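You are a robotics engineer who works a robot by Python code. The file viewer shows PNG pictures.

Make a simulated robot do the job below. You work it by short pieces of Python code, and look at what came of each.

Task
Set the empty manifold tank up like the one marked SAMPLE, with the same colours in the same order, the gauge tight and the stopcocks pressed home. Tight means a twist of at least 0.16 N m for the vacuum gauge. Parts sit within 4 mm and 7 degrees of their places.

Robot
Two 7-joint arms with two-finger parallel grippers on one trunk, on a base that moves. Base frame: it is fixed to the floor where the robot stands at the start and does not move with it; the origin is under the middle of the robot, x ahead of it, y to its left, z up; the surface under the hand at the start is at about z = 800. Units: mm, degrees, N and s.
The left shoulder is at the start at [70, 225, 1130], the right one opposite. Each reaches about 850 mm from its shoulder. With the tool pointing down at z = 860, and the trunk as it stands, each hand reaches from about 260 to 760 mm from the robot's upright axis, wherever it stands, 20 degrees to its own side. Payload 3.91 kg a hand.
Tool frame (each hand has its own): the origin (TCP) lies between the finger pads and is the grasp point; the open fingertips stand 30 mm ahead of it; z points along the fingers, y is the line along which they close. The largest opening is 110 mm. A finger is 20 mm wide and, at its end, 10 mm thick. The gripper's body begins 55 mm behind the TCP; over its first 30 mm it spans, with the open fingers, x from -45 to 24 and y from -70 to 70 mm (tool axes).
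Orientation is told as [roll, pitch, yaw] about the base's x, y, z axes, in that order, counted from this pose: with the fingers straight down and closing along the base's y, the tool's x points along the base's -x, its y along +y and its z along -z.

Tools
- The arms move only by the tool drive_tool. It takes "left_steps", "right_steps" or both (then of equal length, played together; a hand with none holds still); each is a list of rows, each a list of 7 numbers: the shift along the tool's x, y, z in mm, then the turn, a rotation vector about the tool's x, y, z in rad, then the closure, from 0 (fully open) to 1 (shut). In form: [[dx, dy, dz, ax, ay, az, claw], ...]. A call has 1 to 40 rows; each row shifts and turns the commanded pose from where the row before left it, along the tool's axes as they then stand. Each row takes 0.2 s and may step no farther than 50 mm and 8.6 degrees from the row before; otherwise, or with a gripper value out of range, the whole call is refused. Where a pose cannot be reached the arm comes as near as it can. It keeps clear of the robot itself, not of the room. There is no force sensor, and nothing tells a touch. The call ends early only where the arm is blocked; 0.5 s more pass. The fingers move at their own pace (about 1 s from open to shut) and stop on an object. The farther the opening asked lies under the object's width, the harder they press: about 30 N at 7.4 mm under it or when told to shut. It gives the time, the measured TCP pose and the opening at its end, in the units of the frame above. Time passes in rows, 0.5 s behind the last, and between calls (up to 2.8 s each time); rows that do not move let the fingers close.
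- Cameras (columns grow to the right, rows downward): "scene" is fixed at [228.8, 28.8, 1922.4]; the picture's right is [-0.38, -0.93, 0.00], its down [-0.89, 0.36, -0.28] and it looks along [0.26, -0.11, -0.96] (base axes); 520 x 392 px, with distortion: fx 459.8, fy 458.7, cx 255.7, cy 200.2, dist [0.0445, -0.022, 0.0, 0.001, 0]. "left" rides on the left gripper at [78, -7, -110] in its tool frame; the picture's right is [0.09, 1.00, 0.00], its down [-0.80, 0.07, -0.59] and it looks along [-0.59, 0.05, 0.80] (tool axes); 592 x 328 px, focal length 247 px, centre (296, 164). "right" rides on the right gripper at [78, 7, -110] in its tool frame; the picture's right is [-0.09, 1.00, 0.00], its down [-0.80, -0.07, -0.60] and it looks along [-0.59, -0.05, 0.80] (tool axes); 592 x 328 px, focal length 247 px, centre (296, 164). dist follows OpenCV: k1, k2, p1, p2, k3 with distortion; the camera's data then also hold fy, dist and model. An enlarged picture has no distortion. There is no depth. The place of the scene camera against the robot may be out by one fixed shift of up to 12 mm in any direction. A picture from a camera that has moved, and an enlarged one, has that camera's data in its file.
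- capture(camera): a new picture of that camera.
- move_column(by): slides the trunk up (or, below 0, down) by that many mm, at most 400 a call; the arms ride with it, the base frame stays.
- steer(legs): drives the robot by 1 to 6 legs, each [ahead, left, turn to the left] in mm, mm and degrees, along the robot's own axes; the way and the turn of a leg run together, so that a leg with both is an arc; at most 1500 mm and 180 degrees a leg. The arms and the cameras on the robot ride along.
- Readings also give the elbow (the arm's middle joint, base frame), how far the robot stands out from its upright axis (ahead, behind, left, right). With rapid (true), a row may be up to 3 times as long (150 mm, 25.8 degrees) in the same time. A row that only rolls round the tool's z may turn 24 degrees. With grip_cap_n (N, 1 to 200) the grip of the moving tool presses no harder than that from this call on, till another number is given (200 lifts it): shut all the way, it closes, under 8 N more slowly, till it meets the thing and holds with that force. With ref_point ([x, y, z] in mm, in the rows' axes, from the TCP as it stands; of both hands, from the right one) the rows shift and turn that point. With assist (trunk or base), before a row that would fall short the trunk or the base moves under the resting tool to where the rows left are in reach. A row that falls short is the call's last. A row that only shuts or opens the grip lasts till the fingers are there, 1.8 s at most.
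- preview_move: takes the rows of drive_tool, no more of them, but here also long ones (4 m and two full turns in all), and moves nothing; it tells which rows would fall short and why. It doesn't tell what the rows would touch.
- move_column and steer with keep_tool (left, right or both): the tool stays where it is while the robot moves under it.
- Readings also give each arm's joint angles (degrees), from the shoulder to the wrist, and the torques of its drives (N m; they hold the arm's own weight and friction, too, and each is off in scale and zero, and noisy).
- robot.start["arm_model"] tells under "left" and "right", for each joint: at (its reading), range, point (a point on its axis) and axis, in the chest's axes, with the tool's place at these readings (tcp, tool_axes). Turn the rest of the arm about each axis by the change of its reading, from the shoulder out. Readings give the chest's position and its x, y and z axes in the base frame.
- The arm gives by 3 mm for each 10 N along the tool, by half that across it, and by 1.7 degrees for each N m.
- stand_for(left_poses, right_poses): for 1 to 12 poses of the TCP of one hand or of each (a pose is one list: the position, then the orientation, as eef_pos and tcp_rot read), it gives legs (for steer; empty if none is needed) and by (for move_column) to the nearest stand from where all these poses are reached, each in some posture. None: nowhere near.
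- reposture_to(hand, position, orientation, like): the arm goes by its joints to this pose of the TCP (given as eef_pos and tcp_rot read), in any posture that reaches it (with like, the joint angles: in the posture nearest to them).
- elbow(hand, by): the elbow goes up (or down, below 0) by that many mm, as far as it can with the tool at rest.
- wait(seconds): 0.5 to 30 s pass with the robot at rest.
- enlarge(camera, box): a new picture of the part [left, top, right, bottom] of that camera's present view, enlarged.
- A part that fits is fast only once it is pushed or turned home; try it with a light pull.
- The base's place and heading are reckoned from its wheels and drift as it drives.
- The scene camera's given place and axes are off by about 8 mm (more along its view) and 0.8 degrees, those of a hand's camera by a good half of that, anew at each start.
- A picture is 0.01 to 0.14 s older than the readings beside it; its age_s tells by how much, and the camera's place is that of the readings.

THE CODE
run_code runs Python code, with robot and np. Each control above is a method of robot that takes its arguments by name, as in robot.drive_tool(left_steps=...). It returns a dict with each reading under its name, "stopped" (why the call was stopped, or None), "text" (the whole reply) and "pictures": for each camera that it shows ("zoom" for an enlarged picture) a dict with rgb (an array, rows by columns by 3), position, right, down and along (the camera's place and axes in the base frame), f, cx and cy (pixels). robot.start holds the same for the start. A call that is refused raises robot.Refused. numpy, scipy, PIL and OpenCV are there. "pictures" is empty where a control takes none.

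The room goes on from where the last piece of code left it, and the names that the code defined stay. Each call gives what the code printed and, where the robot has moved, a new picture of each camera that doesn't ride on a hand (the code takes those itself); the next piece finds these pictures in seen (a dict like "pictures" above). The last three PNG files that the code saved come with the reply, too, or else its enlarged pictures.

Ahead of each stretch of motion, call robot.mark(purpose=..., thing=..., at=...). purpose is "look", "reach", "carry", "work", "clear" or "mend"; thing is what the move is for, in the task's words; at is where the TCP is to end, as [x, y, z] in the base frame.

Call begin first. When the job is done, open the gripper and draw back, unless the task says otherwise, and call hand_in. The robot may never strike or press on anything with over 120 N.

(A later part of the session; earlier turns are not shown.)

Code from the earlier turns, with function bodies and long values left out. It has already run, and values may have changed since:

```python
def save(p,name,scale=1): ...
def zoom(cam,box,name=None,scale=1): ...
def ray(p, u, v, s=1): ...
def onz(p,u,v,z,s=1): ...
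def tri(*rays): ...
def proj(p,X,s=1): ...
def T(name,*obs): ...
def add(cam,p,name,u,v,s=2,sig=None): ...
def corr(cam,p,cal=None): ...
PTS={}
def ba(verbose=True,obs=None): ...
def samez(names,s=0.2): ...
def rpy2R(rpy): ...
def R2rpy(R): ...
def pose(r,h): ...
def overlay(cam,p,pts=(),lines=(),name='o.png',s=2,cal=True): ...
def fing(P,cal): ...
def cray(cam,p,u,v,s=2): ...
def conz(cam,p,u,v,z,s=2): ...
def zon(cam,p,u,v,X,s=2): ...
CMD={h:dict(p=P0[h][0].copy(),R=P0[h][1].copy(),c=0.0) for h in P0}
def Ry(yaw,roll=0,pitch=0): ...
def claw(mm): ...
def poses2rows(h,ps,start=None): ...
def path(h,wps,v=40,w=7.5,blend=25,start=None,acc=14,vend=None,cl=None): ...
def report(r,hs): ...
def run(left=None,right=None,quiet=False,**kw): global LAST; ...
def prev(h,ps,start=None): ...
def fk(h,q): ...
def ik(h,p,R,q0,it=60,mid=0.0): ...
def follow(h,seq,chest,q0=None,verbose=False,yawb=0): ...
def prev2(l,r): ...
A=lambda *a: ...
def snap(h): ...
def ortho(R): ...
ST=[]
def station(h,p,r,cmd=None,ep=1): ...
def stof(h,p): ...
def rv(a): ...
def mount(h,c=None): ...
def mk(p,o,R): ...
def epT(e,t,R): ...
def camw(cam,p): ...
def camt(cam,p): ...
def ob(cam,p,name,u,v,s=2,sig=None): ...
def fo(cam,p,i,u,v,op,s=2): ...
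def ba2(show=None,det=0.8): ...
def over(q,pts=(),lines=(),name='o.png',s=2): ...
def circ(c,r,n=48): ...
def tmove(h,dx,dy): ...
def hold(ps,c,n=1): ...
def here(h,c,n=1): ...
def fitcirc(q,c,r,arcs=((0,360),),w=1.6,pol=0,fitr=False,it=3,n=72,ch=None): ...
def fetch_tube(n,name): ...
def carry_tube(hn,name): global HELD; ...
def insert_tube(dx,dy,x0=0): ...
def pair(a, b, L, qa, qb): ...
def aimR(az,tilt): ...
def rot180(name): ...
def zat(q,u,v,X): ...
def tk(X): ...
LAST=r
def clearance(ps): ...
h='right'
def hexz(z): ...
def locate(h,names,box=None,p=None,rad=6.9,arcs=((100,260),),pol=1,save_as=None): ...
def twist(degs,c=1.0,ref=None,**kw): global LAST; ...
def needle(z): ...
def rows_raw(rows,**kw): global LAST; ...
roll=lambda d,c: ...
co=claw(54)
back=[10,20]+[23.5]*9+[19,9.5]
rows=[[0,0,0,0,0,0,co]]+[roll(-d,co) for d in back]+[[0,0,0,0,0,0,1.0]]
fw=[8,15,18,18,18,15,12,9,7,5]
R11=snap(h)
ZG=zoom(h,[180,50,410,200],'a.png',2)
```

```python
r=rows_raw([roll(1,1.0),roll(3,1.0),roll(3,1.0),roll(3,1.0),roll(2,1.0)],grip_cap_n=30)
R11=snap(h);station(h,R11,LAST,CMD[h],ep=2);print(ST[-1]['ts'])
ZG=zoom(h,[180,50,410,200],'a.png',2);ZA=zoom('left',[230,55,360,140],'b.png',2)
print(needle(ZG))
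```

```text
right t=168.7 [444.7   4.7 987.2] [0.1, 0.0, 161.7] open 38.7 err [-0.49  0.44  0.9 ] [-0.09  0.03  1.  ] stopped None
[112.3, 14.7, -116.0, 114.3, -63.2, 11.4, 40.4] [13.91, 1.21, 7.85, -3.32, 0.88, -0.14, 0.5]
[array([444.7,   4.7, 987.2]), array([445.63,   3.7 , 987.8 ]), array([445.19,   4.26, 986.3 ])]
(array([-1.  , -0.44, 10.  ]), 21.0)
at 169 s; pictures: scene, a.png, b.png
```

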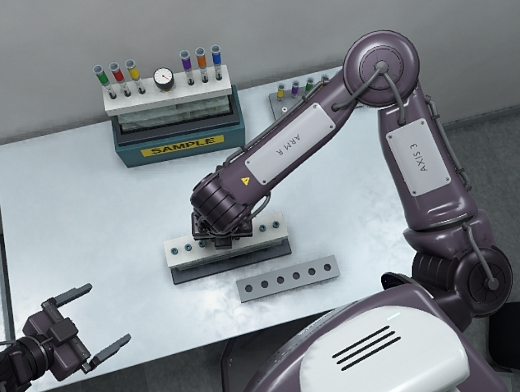

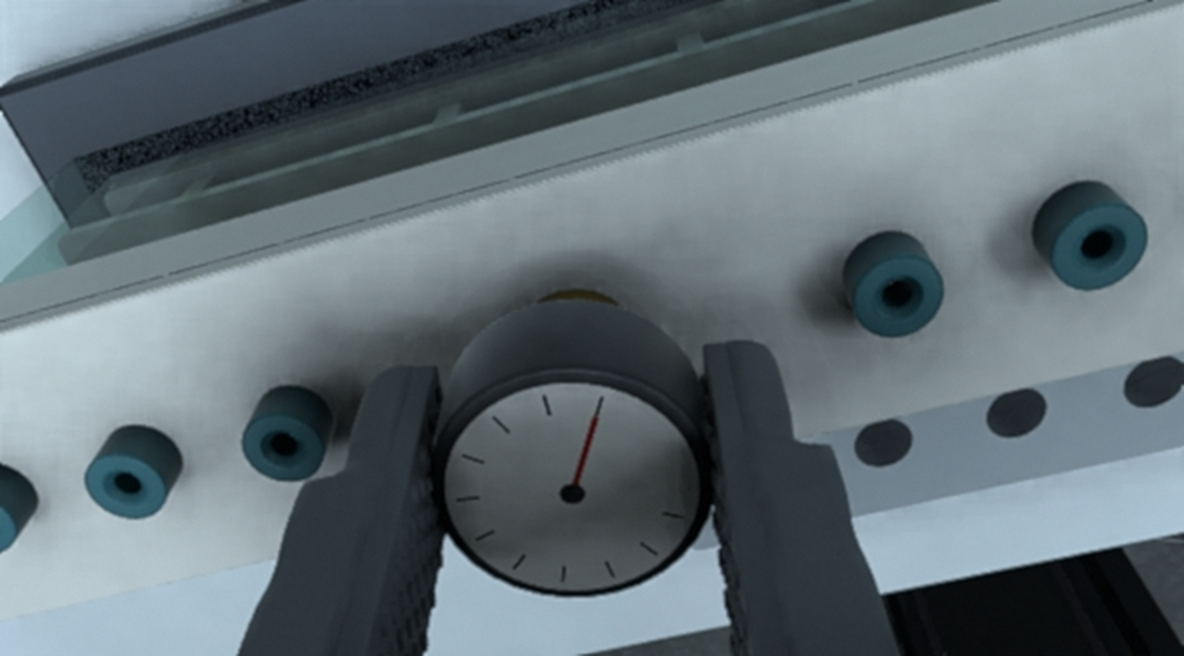

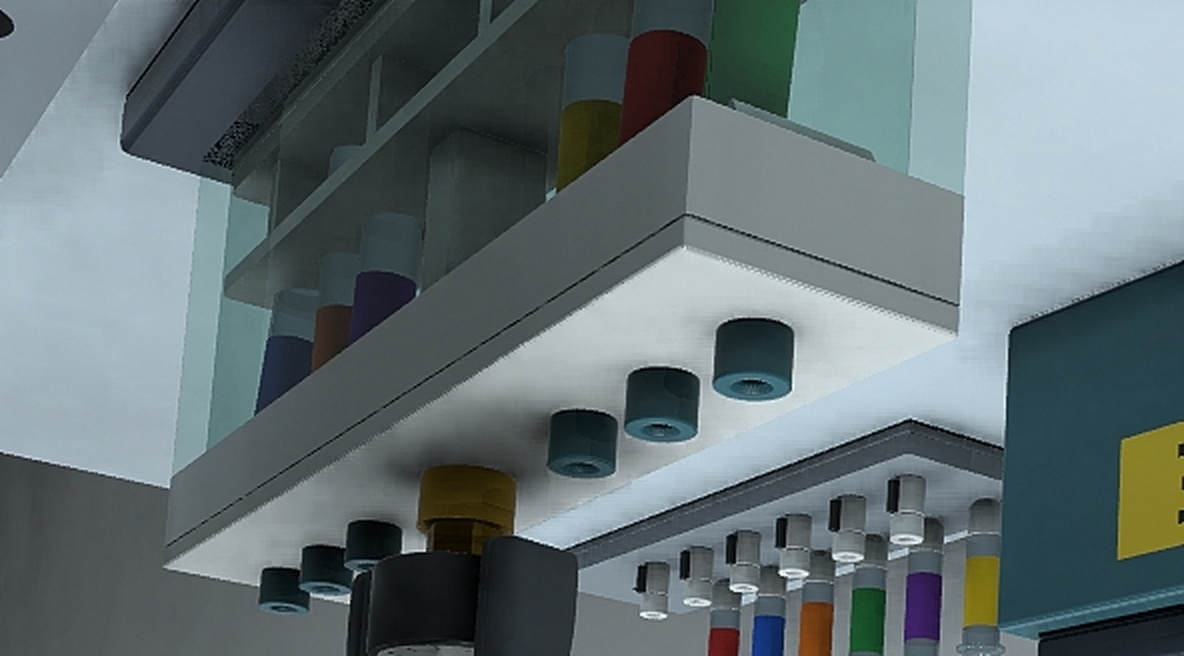

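```python
h='right';p=CMD[h]['p'].copy()
robot.mark(purpose='clear',thing='vacuum gauge',at=[float(p[0]),float(p[1]),1040.])
run(right=[(p+[0,0,1.2],CMD[h]['R']@rv([0,0,-0.8]),claw(54))]*3,quiet=True)
RSP=Ry(171.2);RSL=Ry(172.5)
tg=PTS['sc5']+[-0.5,2.0,0];tg[2]=882
robot.mark(purpose='reach',thing='stopcock',at=[float(tg[0]),float(tg[1]),848.5])
ps=path(h,[([p[0],p[1],1050],None),([560,-260,1020],None),([tg[0],tg[1],950],RSP),(tg,None)],v=42,blend=45,acc=12,cl=(claw(28),0.25,1))
t=prev(h,ps);print(len(ps),t,clearance(ps))
if 'every row' in t and min(clearance(ps))>25:
    r=run(right=ps);print(r['right_joint angles'])
    R12=snap(h);station(h,R12,LAST,CMD[h],ep=2);print(ST[-1]['ts'])
    ZG=zoom(h,[180,20,410,200],'a.png',2)
    ZS=zoom('scene',[158,205,298,295],'b.png',2)
    L16=snap('left');station('left',L16,LAST,None,ep=2);ZA=zoom('left',[225,85,355,165],'c.png',2)
```

```text
19 every row is in reach (101, 29)
right t=175.0 [ 693.9 -449.8  879.5] [-0.4, -0.2, 171.2] open 28.3 err [-1.41 -1.17 -2.5 ] [ 0.43  0.14 -0.  ] stopped None
[91.3, 58.4, -122.5, 59.5, -62.4, 16.4, -61.5]
[array([ 693.9, -449.8,  879.5]), array([ 695.32, -448.4 ,  879.21]), array([ 695.31, -448.63,  882.  ])]
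at 175 s; pictures: scene, a.png, b.png, c.png
```

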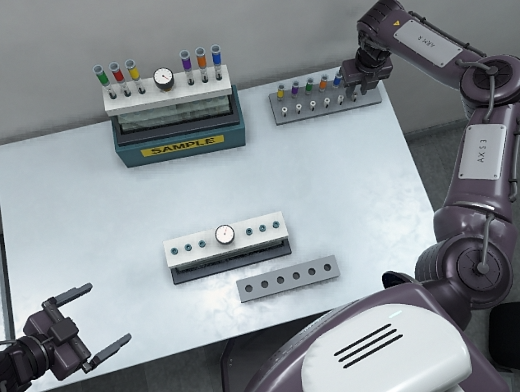

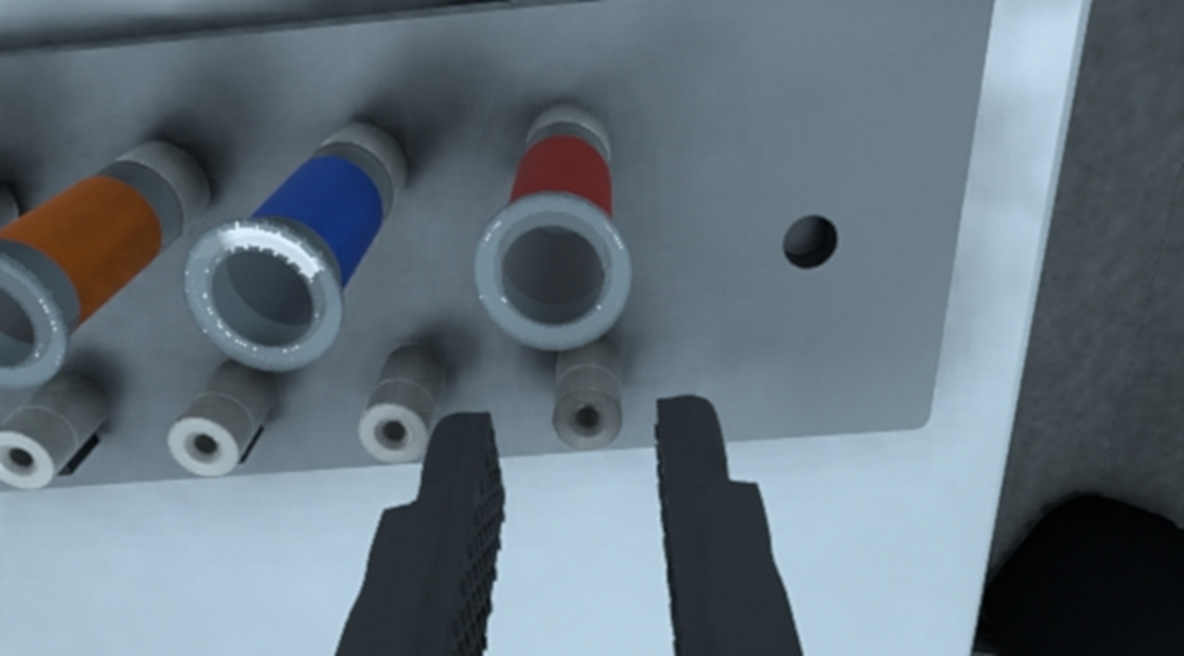

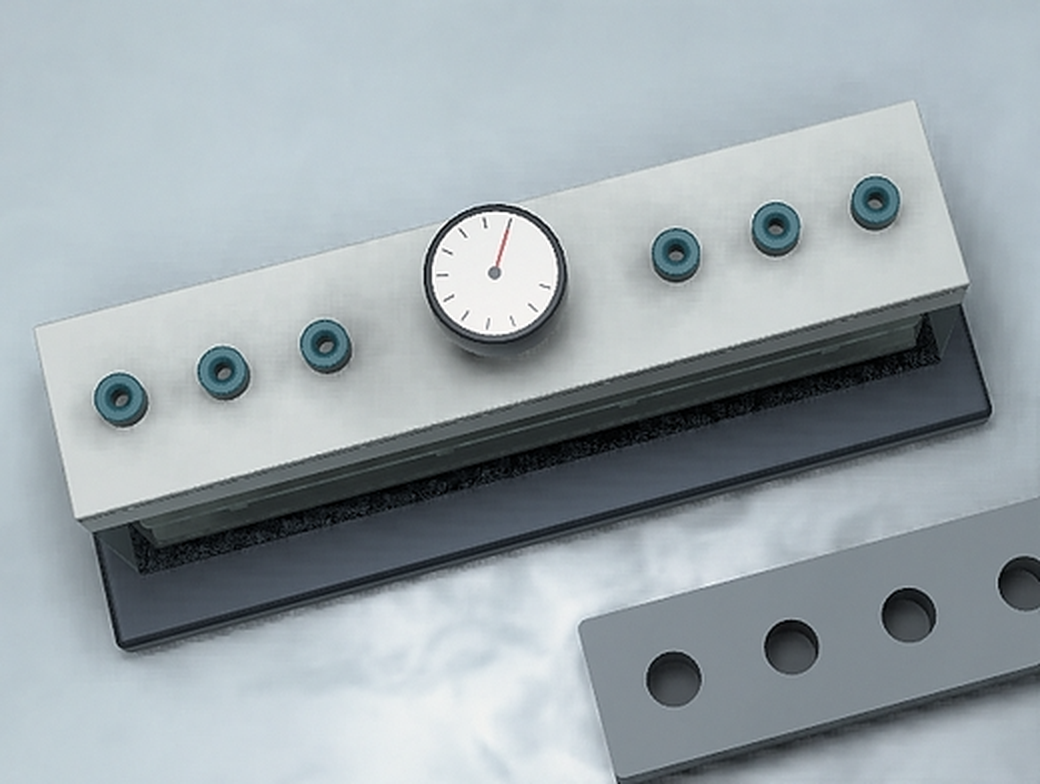

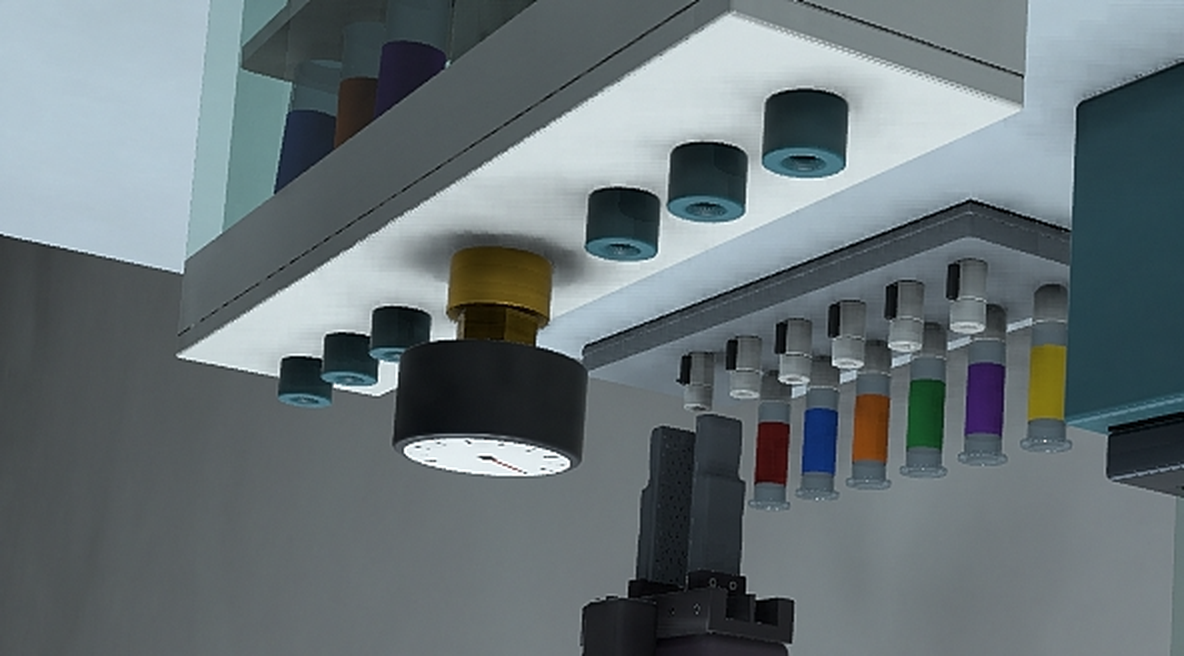

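```python
for n,uv in dict(sc5=(587,418),sc4=(393,432),sc3=(203,445),sc2=(20,459),ca5=(552,274),ca4=(263,298)).items(): ob('right',ZG,n,*uv)
fo('right',ZG,0,490,412,29.3);fo('right',ZG,2,658,399,29.3)
ba2(show=['sc','ca'])
s=ST[stof('right',R12)]
d=PTS['sc5']-s['t'];print(d,s['R'].T@d)
tg=CMD[h]['p']+d+[0,0,8.7];print(tg)
ps=path(h,[([tg[0],tg[1],872],None),(tg,None)],v=14,acc=7,blend=5);ps=hold(ps,1.0)
r=run(right=ps,grip_cap_n=30)
R13=snap(h);station(h,R13,LAST,CMD[h],ep=2);print(ST[-1]['ts'])
ZH=zoom(h,[240,105,340,185],'a.png',2)
```

```text
cost 68.4 n 637 fw 9.42140785444413 EP {0: array([-0.48, -0.04, -0.31]), 1: array([-0.34,  1.02, -0.25]), 2: array([0., 0., 0.])}
scene [-5.91 -1.9  13.88  0.15  0.69  0.12]
left [-4.59 -0.31 -3.35  0.39  0.94  0.17] [0.16 0.18 0.32 0.05 0.04 0.05] [  79.42  -12.06 -112.23]
right [ 2.52 -6.12 -7.37  0.27  0.09 -0.09] [0.29 0.29 0.25 0.1  0.09 0.06] [  86.65   10.62 -111.98]
 st 40 [-0.2  -0.12  0.31] [ 0.01  0.   -0.  ]
 st 41 [0.7  0.19 0.14] [ 0.01 -0.01 -0.01]
 st 42 [-0.1   0.27 -0.4 ] [-0.02 -0.04  0.05]
 st 56 [-0.03 -0.19 -0.4 ] [-0.01 -0.01  0.01]
ca0 [ 767.9  -269.87  879.26] [0.54 0.53 0.51]
ca1 [ 762.32 -307.39  879.28] [0.53 0.54 0.52]
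ca2 [ 756.4  -344.69  879.24] [0.54 0.56 0.52]
ca3 [ 750.59 -382.15  879.23] [0.53 0.55 0.51]
ca4 [ 744.73 -419.73  879.22] [0.39 0.41 0.48]
ca5 [ 738.78 -457.47  879.29] [0.36 0.39 0.5 ]
sc0 [ 724.83 -263.49  839.5 ] [0.41 0.42 0.46]
sc1 [ 718.82 -300.82  839.61] [0.41 0.42 0.47]
sc2 [ 712.98 -338.37  839.69] [0.38 0.4  0.46]
sc3 [ 707.22 -375.78  839.7 ] [0.38 0.39 0.47]
sc4 [ 701.4  -413.24  839.62] [0.37 0.38 0.47]
sc5 [ 695.71 -450.62  839.57] [0.37 0.36 0.48]
  res scene None bFR [-0.78  0.68]
  res right 1 bFR [-0.84  0.49]
  res scene None lp0 [0.2 0.8]
  res left 30 gNR [-0.25  1.49]
  fres left 3 36.9 [-0.27 -0.82]
  fres right 1 66.8 [0.01 0.41]
  fres right 2 29.3 [-0.52  0.19]
[  0.9   -1.48 -40.27] [ 1.24  1.61 40.26]
[ 696.21 -450.11  850.43]
right t=176.8 [ 694.7 -449.8  848.3] [-0.4, -0.3, 171.1] open 12.6 err [-1.51  0.31 -2.13] [ 0.44  0.23 -0.1 ] stopped None
[array([ 694.7, -449.8,  848.3]), array([ 694.17, -450.75,  849.42]), array([ 696.21, -450.11,  850.43])]
at 177 s; pictures: scene, a.png
```

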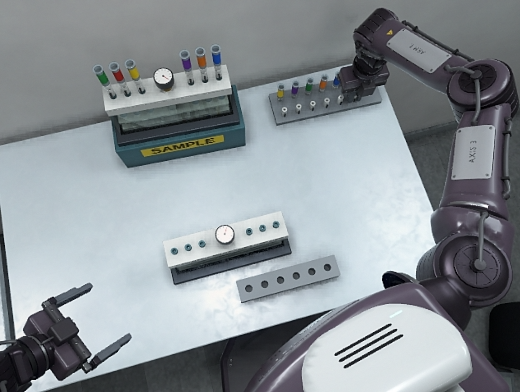

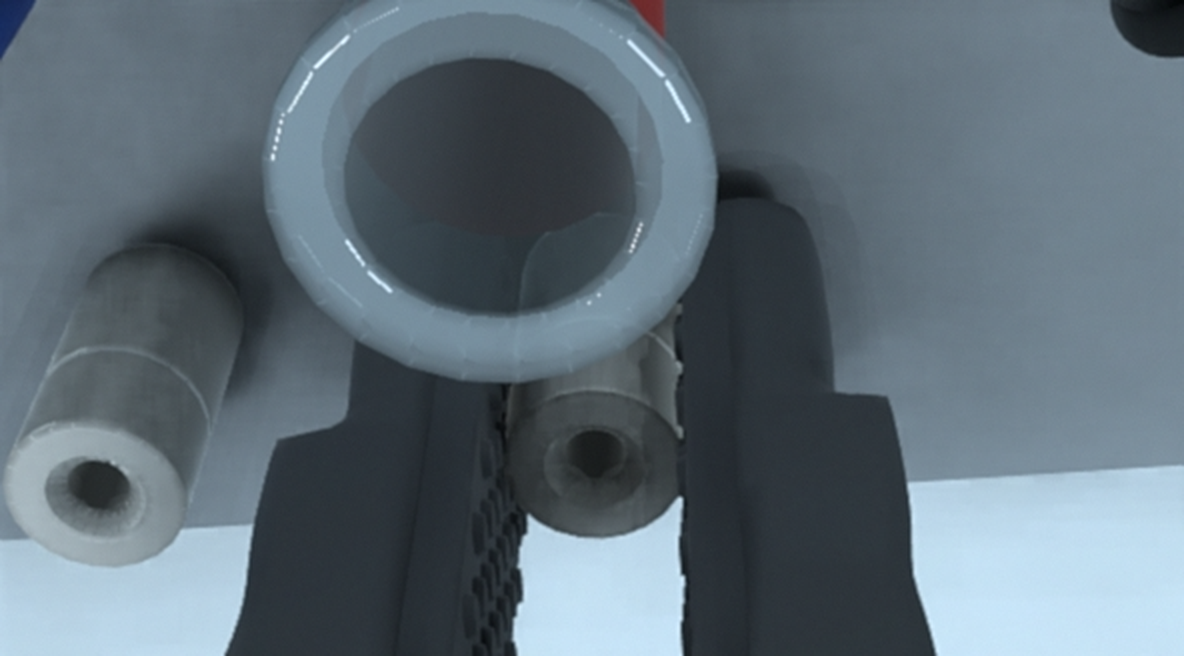

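```python
def sync(h,w=0.75):
    s=[x for x in ST if x['h']==h][-1];t=np.mean(s['ts'][:2],0)
    CMD[h]['p']=CMD[h]['p']+w*(t-CMD[h]['p']);CMD[h]['R']=s['R0'].copy()
def carry_sc(pn,off=(0,0,0)):
    h='right';sync(h);p=CMD[h]['p'].copy()
    tg=PTS[pn]+np.array(off);tg[2]=997
    robot.mark(purpose='carry',thing='stopcock',at=[float(tg[0]),float(tg[1]),981.])
    wps=[([p[0],p[1],930],None)]
    if tg[1]>-60 or p[1]>-400: wps.append(([545,-215 if p[1]>-350 else -250,1015],None))
    wps+=[([tg[0],tg[1],1045],RSL),(tg,None)]
    ps=path(h,wps,v=42,blend=40,acc=11)
    t=prev(h,ps);print(len(ps),t,clearance(ps))
    if 'every row' not in t or min(clearance(ps))<22: return
    run(right=ps);pp=snap(h);station(h,pp,LAST,CMD[h],ep=2);print(ST[-1]['ts'])
    pl=snap('left');station('left',pl,LAST,None,ep=2)
    u,v=proj(camw('left',pl),PTS[pn]+[0,0,8])
    zl=zoom('left',[int(u)-36,int(v)-20,int(u)+36,int(v)+20],'b.png',2)
    zr=zoom(h,[235,95,345,180],'a.png',2)
    return zr,zl
ZH0=ZH
zr,zl=carry_sc('P5')
```

```text
17 every row is in reach (121, 29)
right t=181.4 [ 432.9 -105.6  994.1] [0.0, 0.0, 172.6] open 12.6 err [ 2.02  1.44 -2.9 ] [0.  0.  0.1] stopped None
[array([ 432.9, -105.6,  994.1]), array([ 432.63, -105.85,  994.14]), array([ 430.88, -107.04,  997.  ])]
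at 181 s; pictures: scene, b.png, a.png
```

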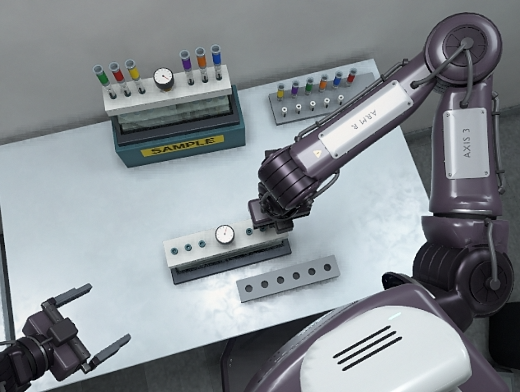

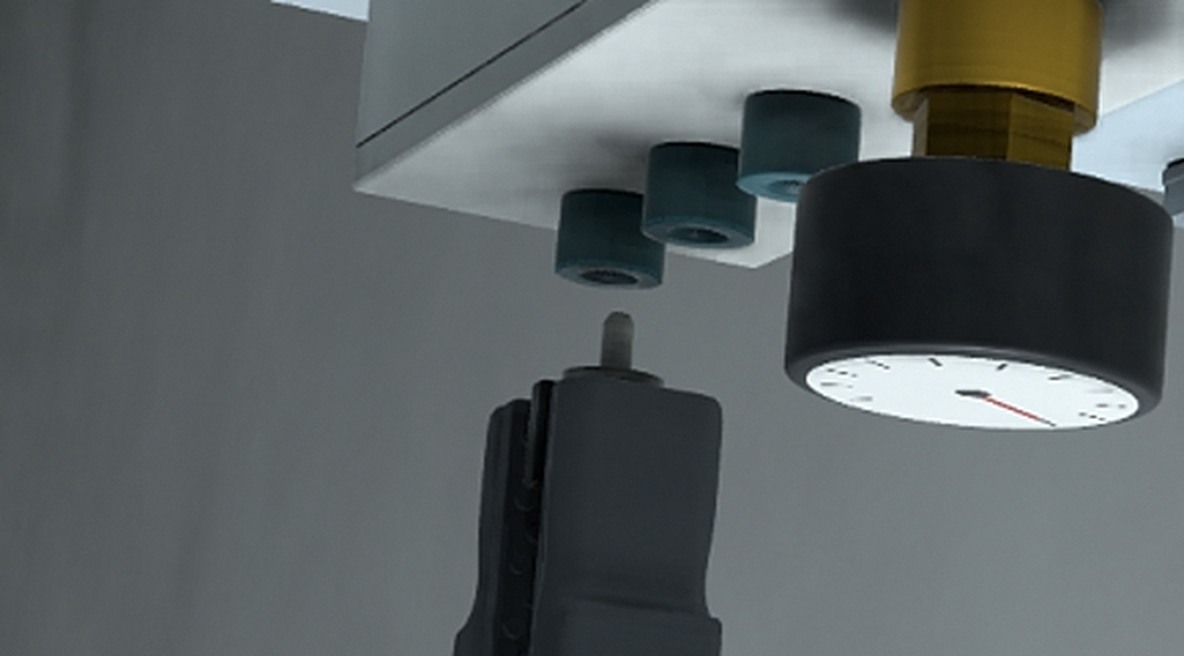

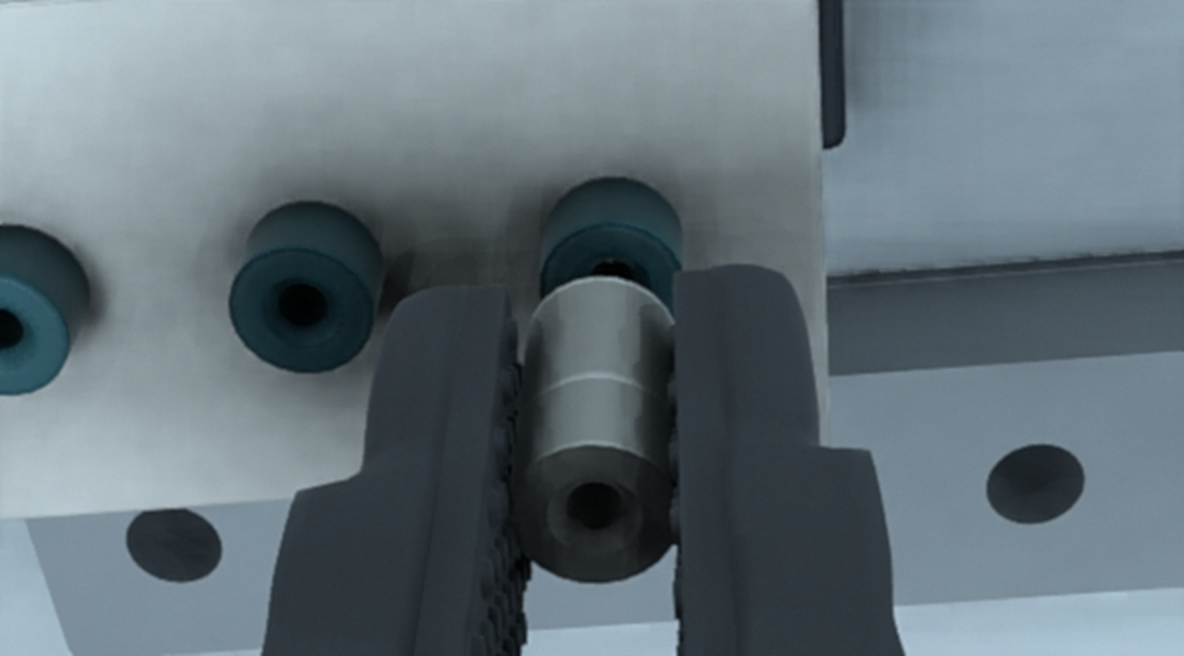

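```python
def meas_sc(pn,zr,zl,tipL=None,portL=None,nb=(),ztip=42.6,ztop=9.0,top=(595,513),ptop=None):
    h='right';s=ST[stof(h,zr)];q=camt(h,zr);R=s['R0'];t=np.mean(s['ts'][:2],0)
    ct,rt,e=fitcirc(q,onz(q,*top,ztop,2),6.6,arcs=((125,235),),pol=1,w=0.8);print('top',ct,e,'click',onz(q,*top,ztop,2))
    cb,_,e=fitcirc(q,[ct[0],ct[1],ztop+25.2],6.6,arcs=((-50,50),),pol=-1,w=1.2);print('bottom',cb,e)
    zp=(R.T@(PTS[pn]-t))[2]
    out={}
    if tipL is not None:
        ql=camw('left',zl);Pp=onz(ql,*portL,PTS[pn][2],2) if False else PTS[pn]
        du=np.array(tipL)-np.array(portL);J=np.array([proj(ql,Pp+e_,2)-proj(ql,Pp,2) for e_ in np.eye(3)]).T
    L=[circ(ct,6.6),circ(cb,6.6)]
    for it in range(2):
        c0=R.T@(PTS[pn]-t);c0[2]=zp
        if it==0 and ptop is not None: c0=onz(q,*ptop,zp,2)
        elif it: c0=onz(q,*proj(q,cp),zp)
        cp,_,e=fitcirc(q,c0,6.75,arcs=((-70,70),),pol=0,w=1.0 if ptop is not None or it else 2.0)
        dy=cb[1]-cp[1]
        if tipL is None: break
        A_=np.vstack([J,R[:,1]]);d=np.linalg.solve(A_,np.r_[du,dy]);zp=ztip+d[2]
        out['both']=d
    print('port in tool',cp,e,'zp from readings',(R.T@(PTS[pn]-t))[2])
    L.append(circ(cp,6.75))
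    for n in nb:
        c,_,e=fitcirc(q,cp+R.T@(PTS[n]-PTS[pn]),6.75,arcs=((100,260),),pol=1,w=1.2);print(' from',n,c-R.T@(PTS[n]-PTS[pn]),e);L.append(circ(c,6.75))
    tip=cb+(cb-ct)*8.4/25.2
    out['right']=R@(tip-cp)*[1,1,1]
    print('tip minus port (world):',out)
    over(q,lines=L,name='a.png');return out
o=meas_sc('P5',zr,zl,(619.5,313),(608.5,275),nb=['P4'],ptop=(611,284))
ql=camw('left',zl);s=ST[stof('right',zr)]
print([ (z,proj(ql,np.mean(s['ts'][:2],0)+[0,0,-z],2)-proj(ql,PTS['P5'],2)+[608.5,275]) for z in(30,34,42.6)])
```

```text
top [ 0.15 -0.11  9.  ] 0.013172183994590192 click [ 0.51 -0.09  9.  ]
bottom [ 1.05  0.11 34.2 ] 0.04495693869847406
port in tool [-0.78  0.69 47.43] 0.051180493428957696 zp from readings 47.35852592408701
 from P4 [-0.93  0.97 47.43] 0.031878847005748945
tip minus port (world): {'both': array([1.79, 0.35, 4.83]), 'right': array([2.18, 0.22, 4.83])}
[(30, array([613.68, 406.59])), (34, array([616.34, 376.24])), (42.6, array([622.07, 311.16]))]
at 181 s; pictures: a.png
```

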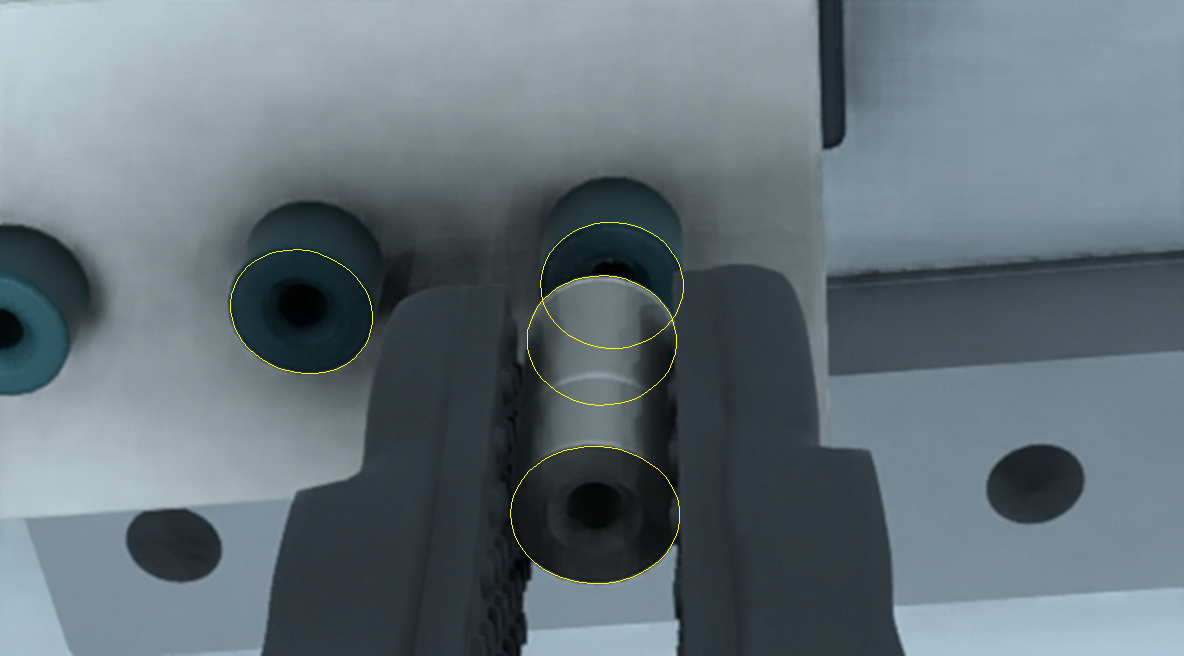

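```python
def press(d,depth,over_=3.5,name='stopcock',pn=None):
    h='right';p=CMD[h]['p'].copy();a=p-[d[0],d[1],max(d[2]-2.0,1)];b=a.copy();b[2]=p[2]-d[2]-depth-over_
    robot.mark(purpose='work',thing=name,at=[float(b[0]),float(b[1]),float(b[2]+over_)])
    ps=[(p+(a-p)*[0.7,0.7,0.4],CMD[h]['R'],1.0),(a,CMD[h]['R'],1.0)]
    ps+=path(h,[(b,None)],v=3.5,acc=2.5,start=dict(p=a,R=CMD[h]['R'],c=1.0))
    r=run(right=ps);print(r['right_joint torques']);return look(pn)
def look(pn,dz=8):
    h='right';pp=snap(h);station(h,pp,LAST,CMD[h],ep=2);print(ST[-1]['ts'])
    pl=snap('left');station('left',pl,LAST,None,ep=2)
    u,v=proj(camw('left',pl),PTS[pn]+[0,0,dz])
    zl=zoom('left',[int(u)-36,int(v)-20,int(u)+36,int(v)+20],'b.png',2)
    zr=zoom(h,[235,95,345,180],'a.png',2)
    return zr,zl
print(LAST['right_joint torques'])
zr,zl=press(o['both'],8.4,pn='P5')
```

```text
[12.38, -0.74, 6.77, -0.64, -0.05, 0.06, -0.02]
right t=183.0 [ 429.6 -107.7  980.9] [0.1, 0.4, 172.6] open 12.6 err [ 0.52 -0.32  0.63] [-0.15 -0.38  0.1 ] stopped None
[8.07, -0.89, 3.29, 0.0, 0.56, 0.17, -0.06]
[array([ 429.6, -107.7,  980.9]), array([ 430.45, -105.79,  981.21]), array([ 429.08, -107.38,  980.27])]
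at 183 s; pictures: scene, b.png, a.png
```

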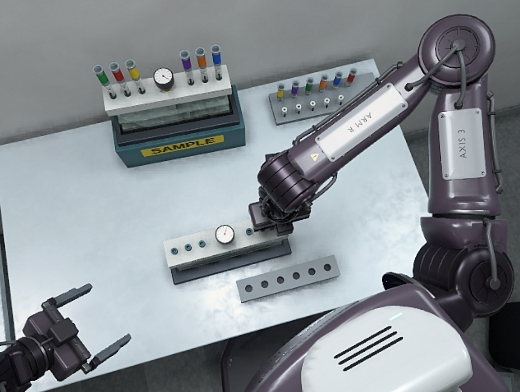

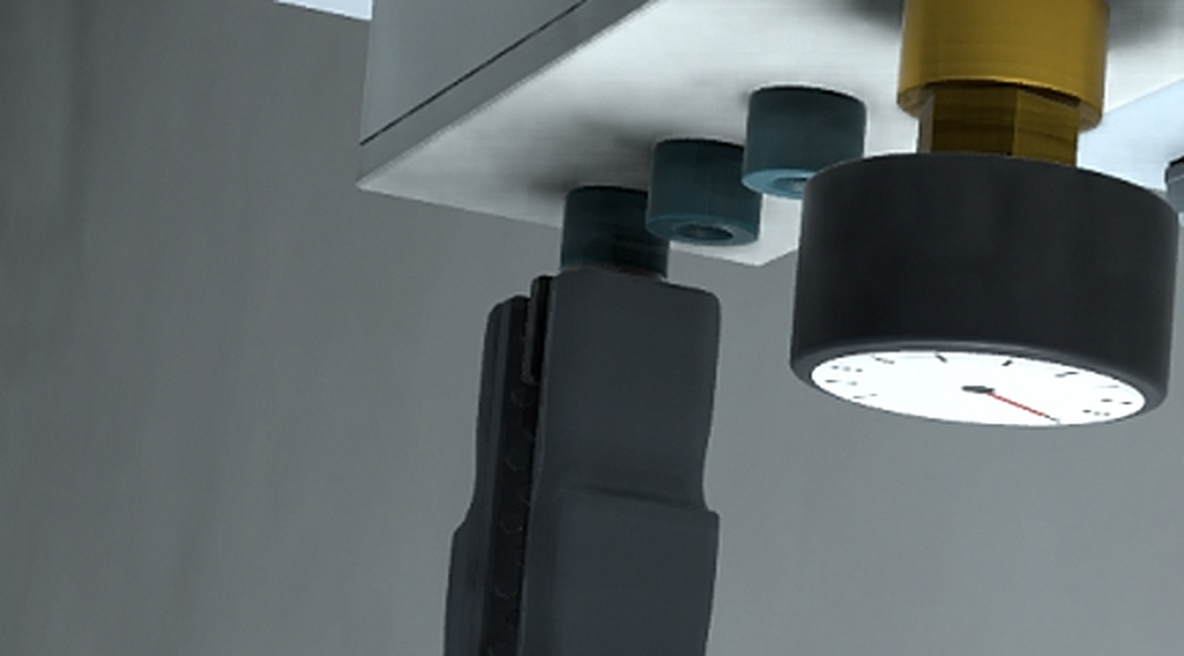

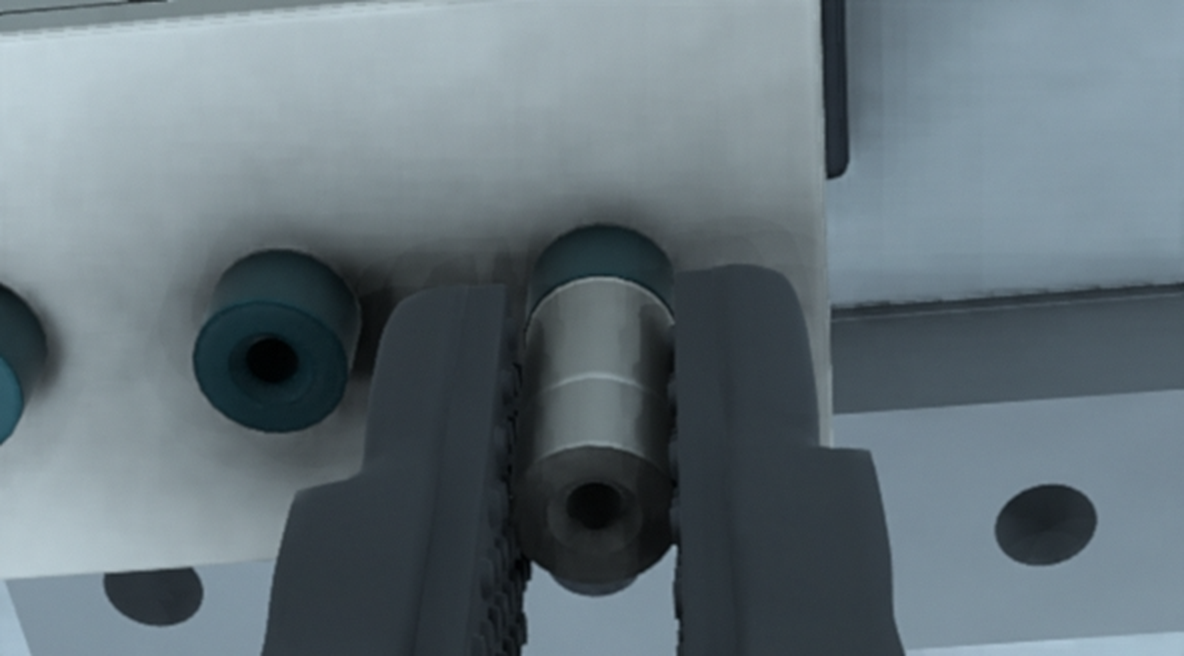

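```python
def portz(zr,pn,nb):
    # neighbour port centre in the picture -> depth change
    q=camt('right',zr);s=ST[stof('right',zr)];R=s['R0']
    c=np.array([0.3,0,34.2])+R.T@(PTS[nb]-PTS[pn])
    c,_,e=fitcirc(q,c,6.75,arcs=((100,260),),pol=1,w=1.5);return c-R.T@(PTS[nb]-PTS[pn])
def sctop(zr): 
    q=camt('right',zr);return fitcirc(q,[0.2,0,9],6.6,arcs=((125,235),),pol=1,w=1.5)[0]
print(portz(zr,'P5','P4'),sctop(zr))
u,v=proj(camw('left',zl),PTS['P5'])/zl['f']*0+proj(camw('left',snap('left')),PTS['P5'])
zoom('left',[int(u)-14,int(v)-8,int(u)+14,int(v)+8],'c.png',2)
p=CMD[h]['p']+[0,0,-3]
r=run(right=path(h,[(p,None)],v=2,acc=2));print(r['right_joint torques'])
zr,zl=look('P5');print(portz(zr,'P5','P4'),sctop(zr))
```

```text
[ 0.85  0.41 34.2 ] [-0.91 -1.1   9.  ]
right t=183.7 [ 429.6 -107.7  980.9] [0.2, 0.3, 172.6] open 12.5 err [ 0.52 -0.32  3.63] [-0.24 -0.27  0.1 ] stopped None
[6.13, -2.05, 2.31, -0.25, 0.78, -0.08, -0.06]
[array([ 429.6, -107.7,  980.9]), array([ 430.46, -105.79,  981.22]), array([ 429.08, -107.38,  977.27])]
[ 0.88  0.35 34.2 ] [-0.69 -0.75  9.  ]
at 184 s; pictures: scene, c.png, b.png, a.png
```

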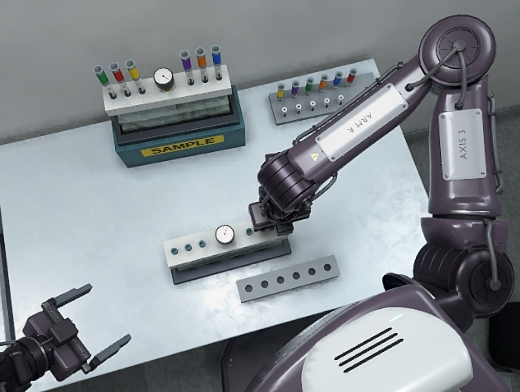

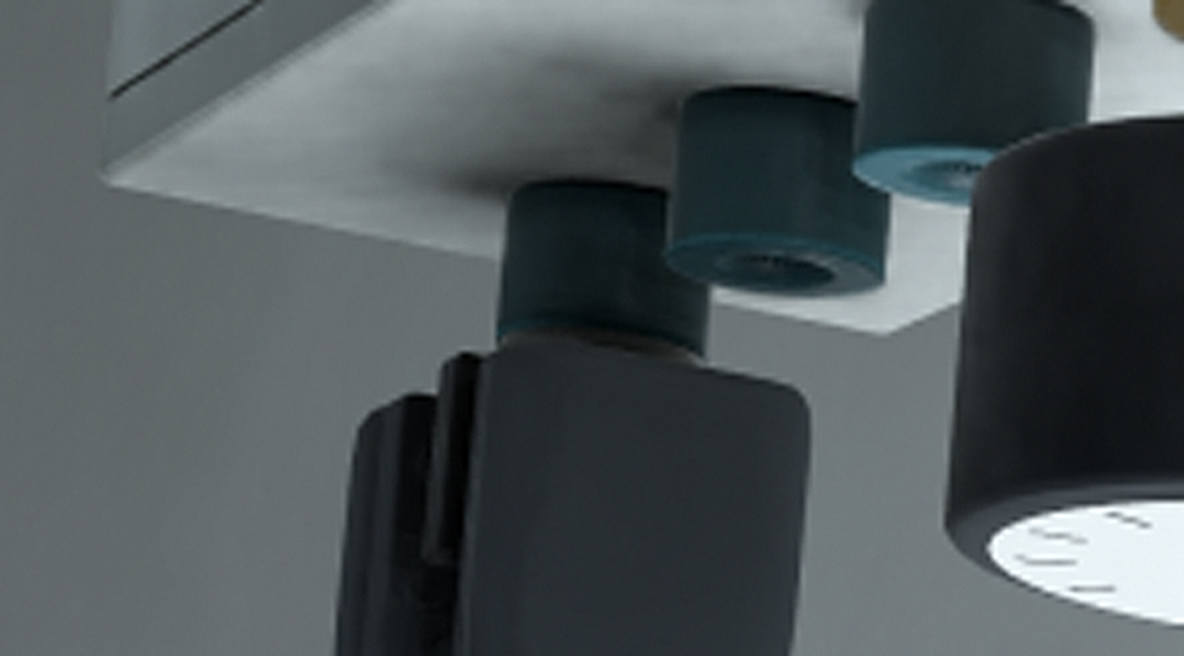

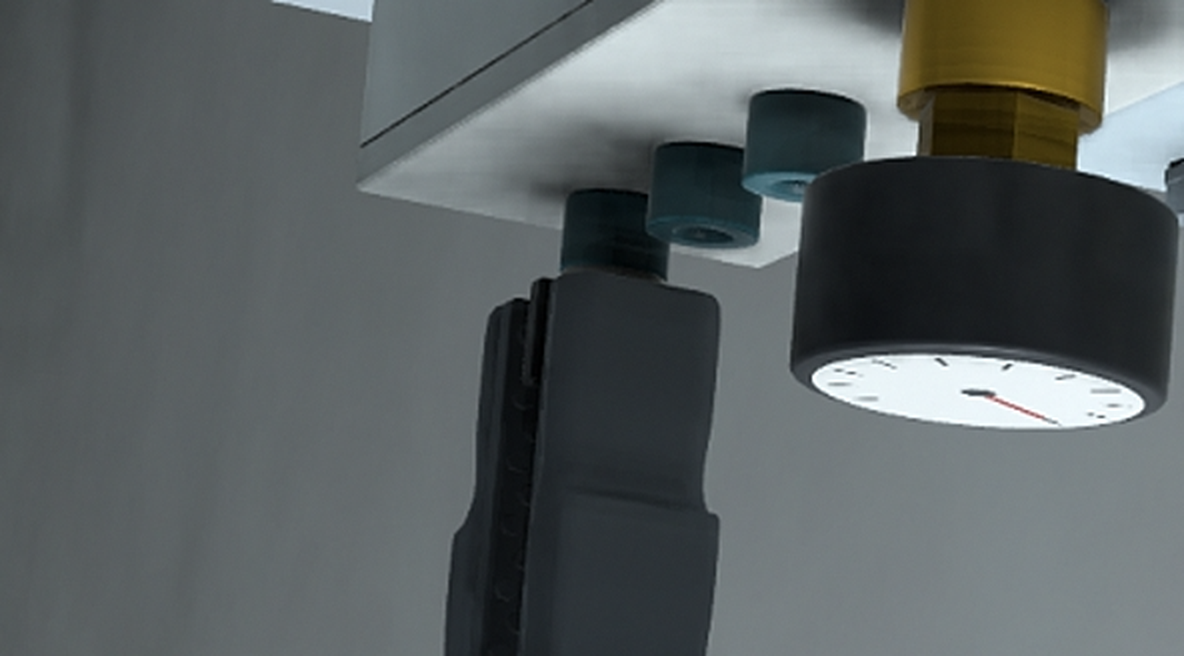

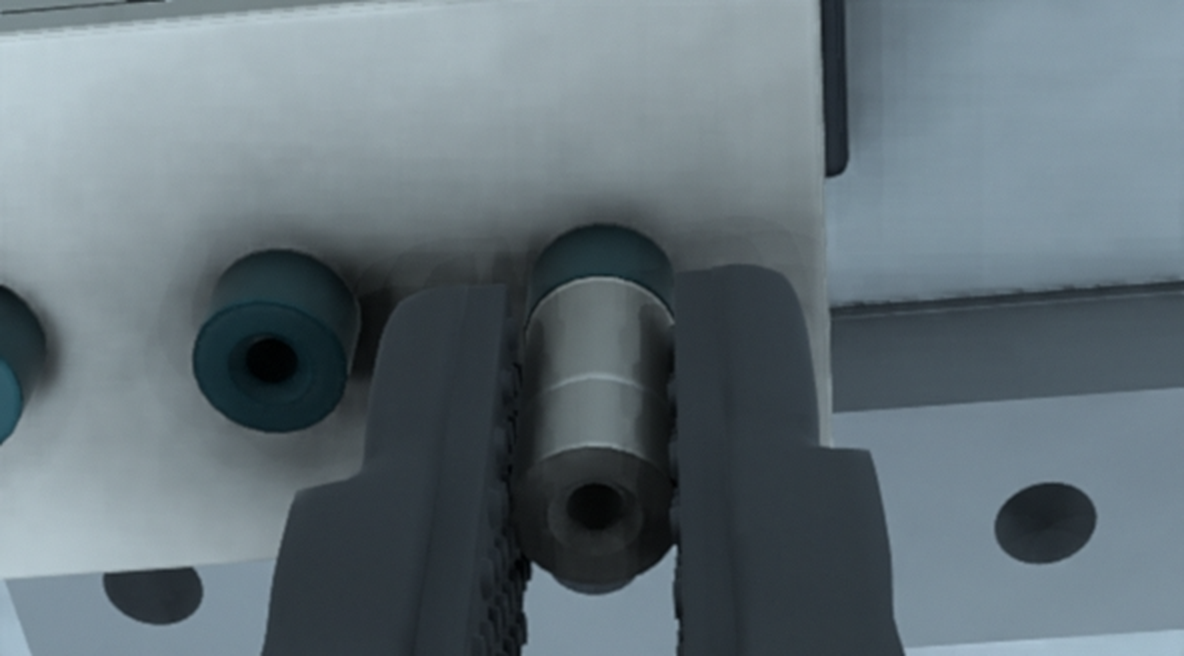

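```python
p=CMD[h]['p'].copy();p[2]=985.6
r=run(right=path(h,[(p,None)],v=4,acc=3));print(r['right_joint torques'])
zr,zl=look('P5');print(portz(zr,'P5','P4'),sctop(zr))
u,v=proj(camw('left',snap('left')),PTS['P5'])
_=zoom('left',[int(u)-34,int(v)-26,int(u)+14,int(v)+8],'c.png',2)
```

```text
right t=184.7 [ 428.8 -107.1  982.4] [0.2, 0.1, 172.5] open 12.5 err [-0.28  0.28 -3.2 ] [-0.21 -0.07 -0.  ] stopped None
[13.03, -0.76, 6.61, -0.21, 0.34, 0.1, -0.04]
[array([ 428.8, -107.1,  982.4]), array([ 430.3 , -104.97,  983.22]), array([ 429.08, -107.38,  985.6 ])]
[ 2.25  1.06 34.2 ] [ 0.02 -0.11  9.  ]
at 185 s; pictures: scene, b.png, a.png, c.png
```

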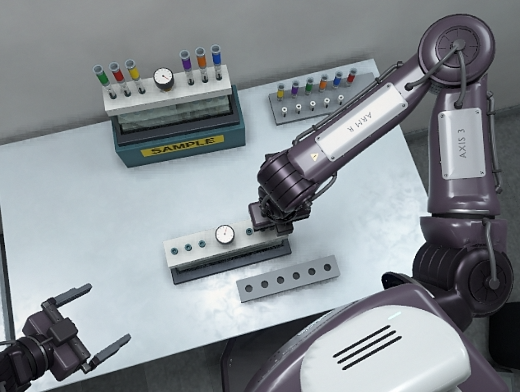

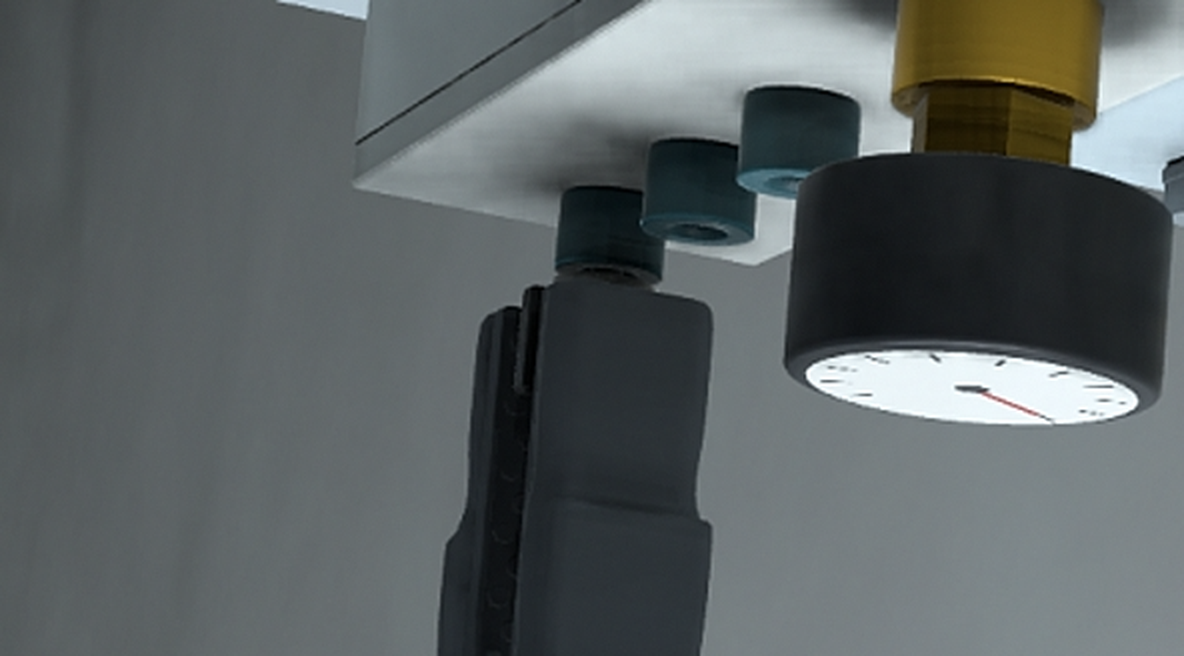

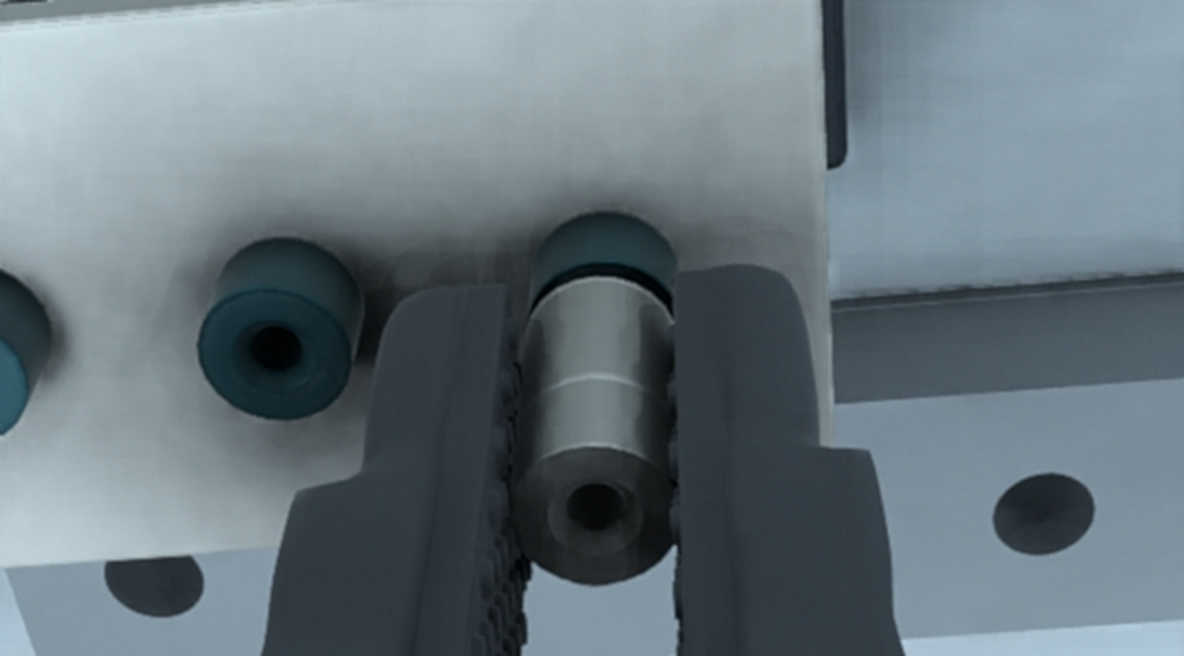

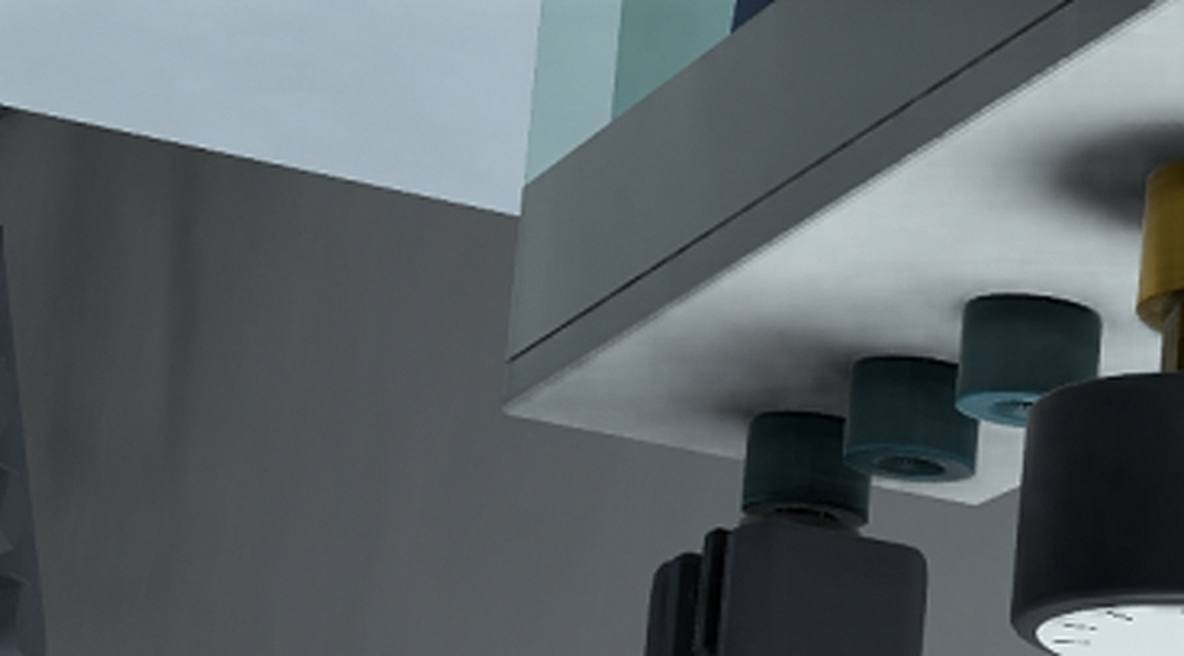

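```python
p=CMD[h]['p'].copy()+[0.5,0,0];p[2]=973.0
r=run(right=path(h,[(p,None)],v=4,acc=3));print(r['right_joint torques'])
zr,zl=look('P5');print(portz(zr,'P5','P4'),sctop(zr))
u,v=proj(camw('left',snap('left')),PTS['P5'])
_=zoom('left',[int(u)-14,int(v)-8,int(u)+14,int(v)+8],'c.png',2)
```

```text
right t=185.8 [ 430.1 -106.5  982.4] [0.1, 0.3, 172.5] open 12.6 err [0.52 0.88 9.4 ] [-0.14 -0.28 -0.  ] stopped None
[3.6, -2.61, 0.71, -0.24, 1.33, -0.29, -0.1]
[array([ 430.1, -106.5,  982.4]), array([ 429.55, -106.5 ,  982.09]), array([ 429.58, -107.38,  973.  ])]
[ 0.77  0.32 34.2 ] [-0.95 -0.98  9.  ]
at 186 s; pictures: scene, b.png, a.png, c.png
```

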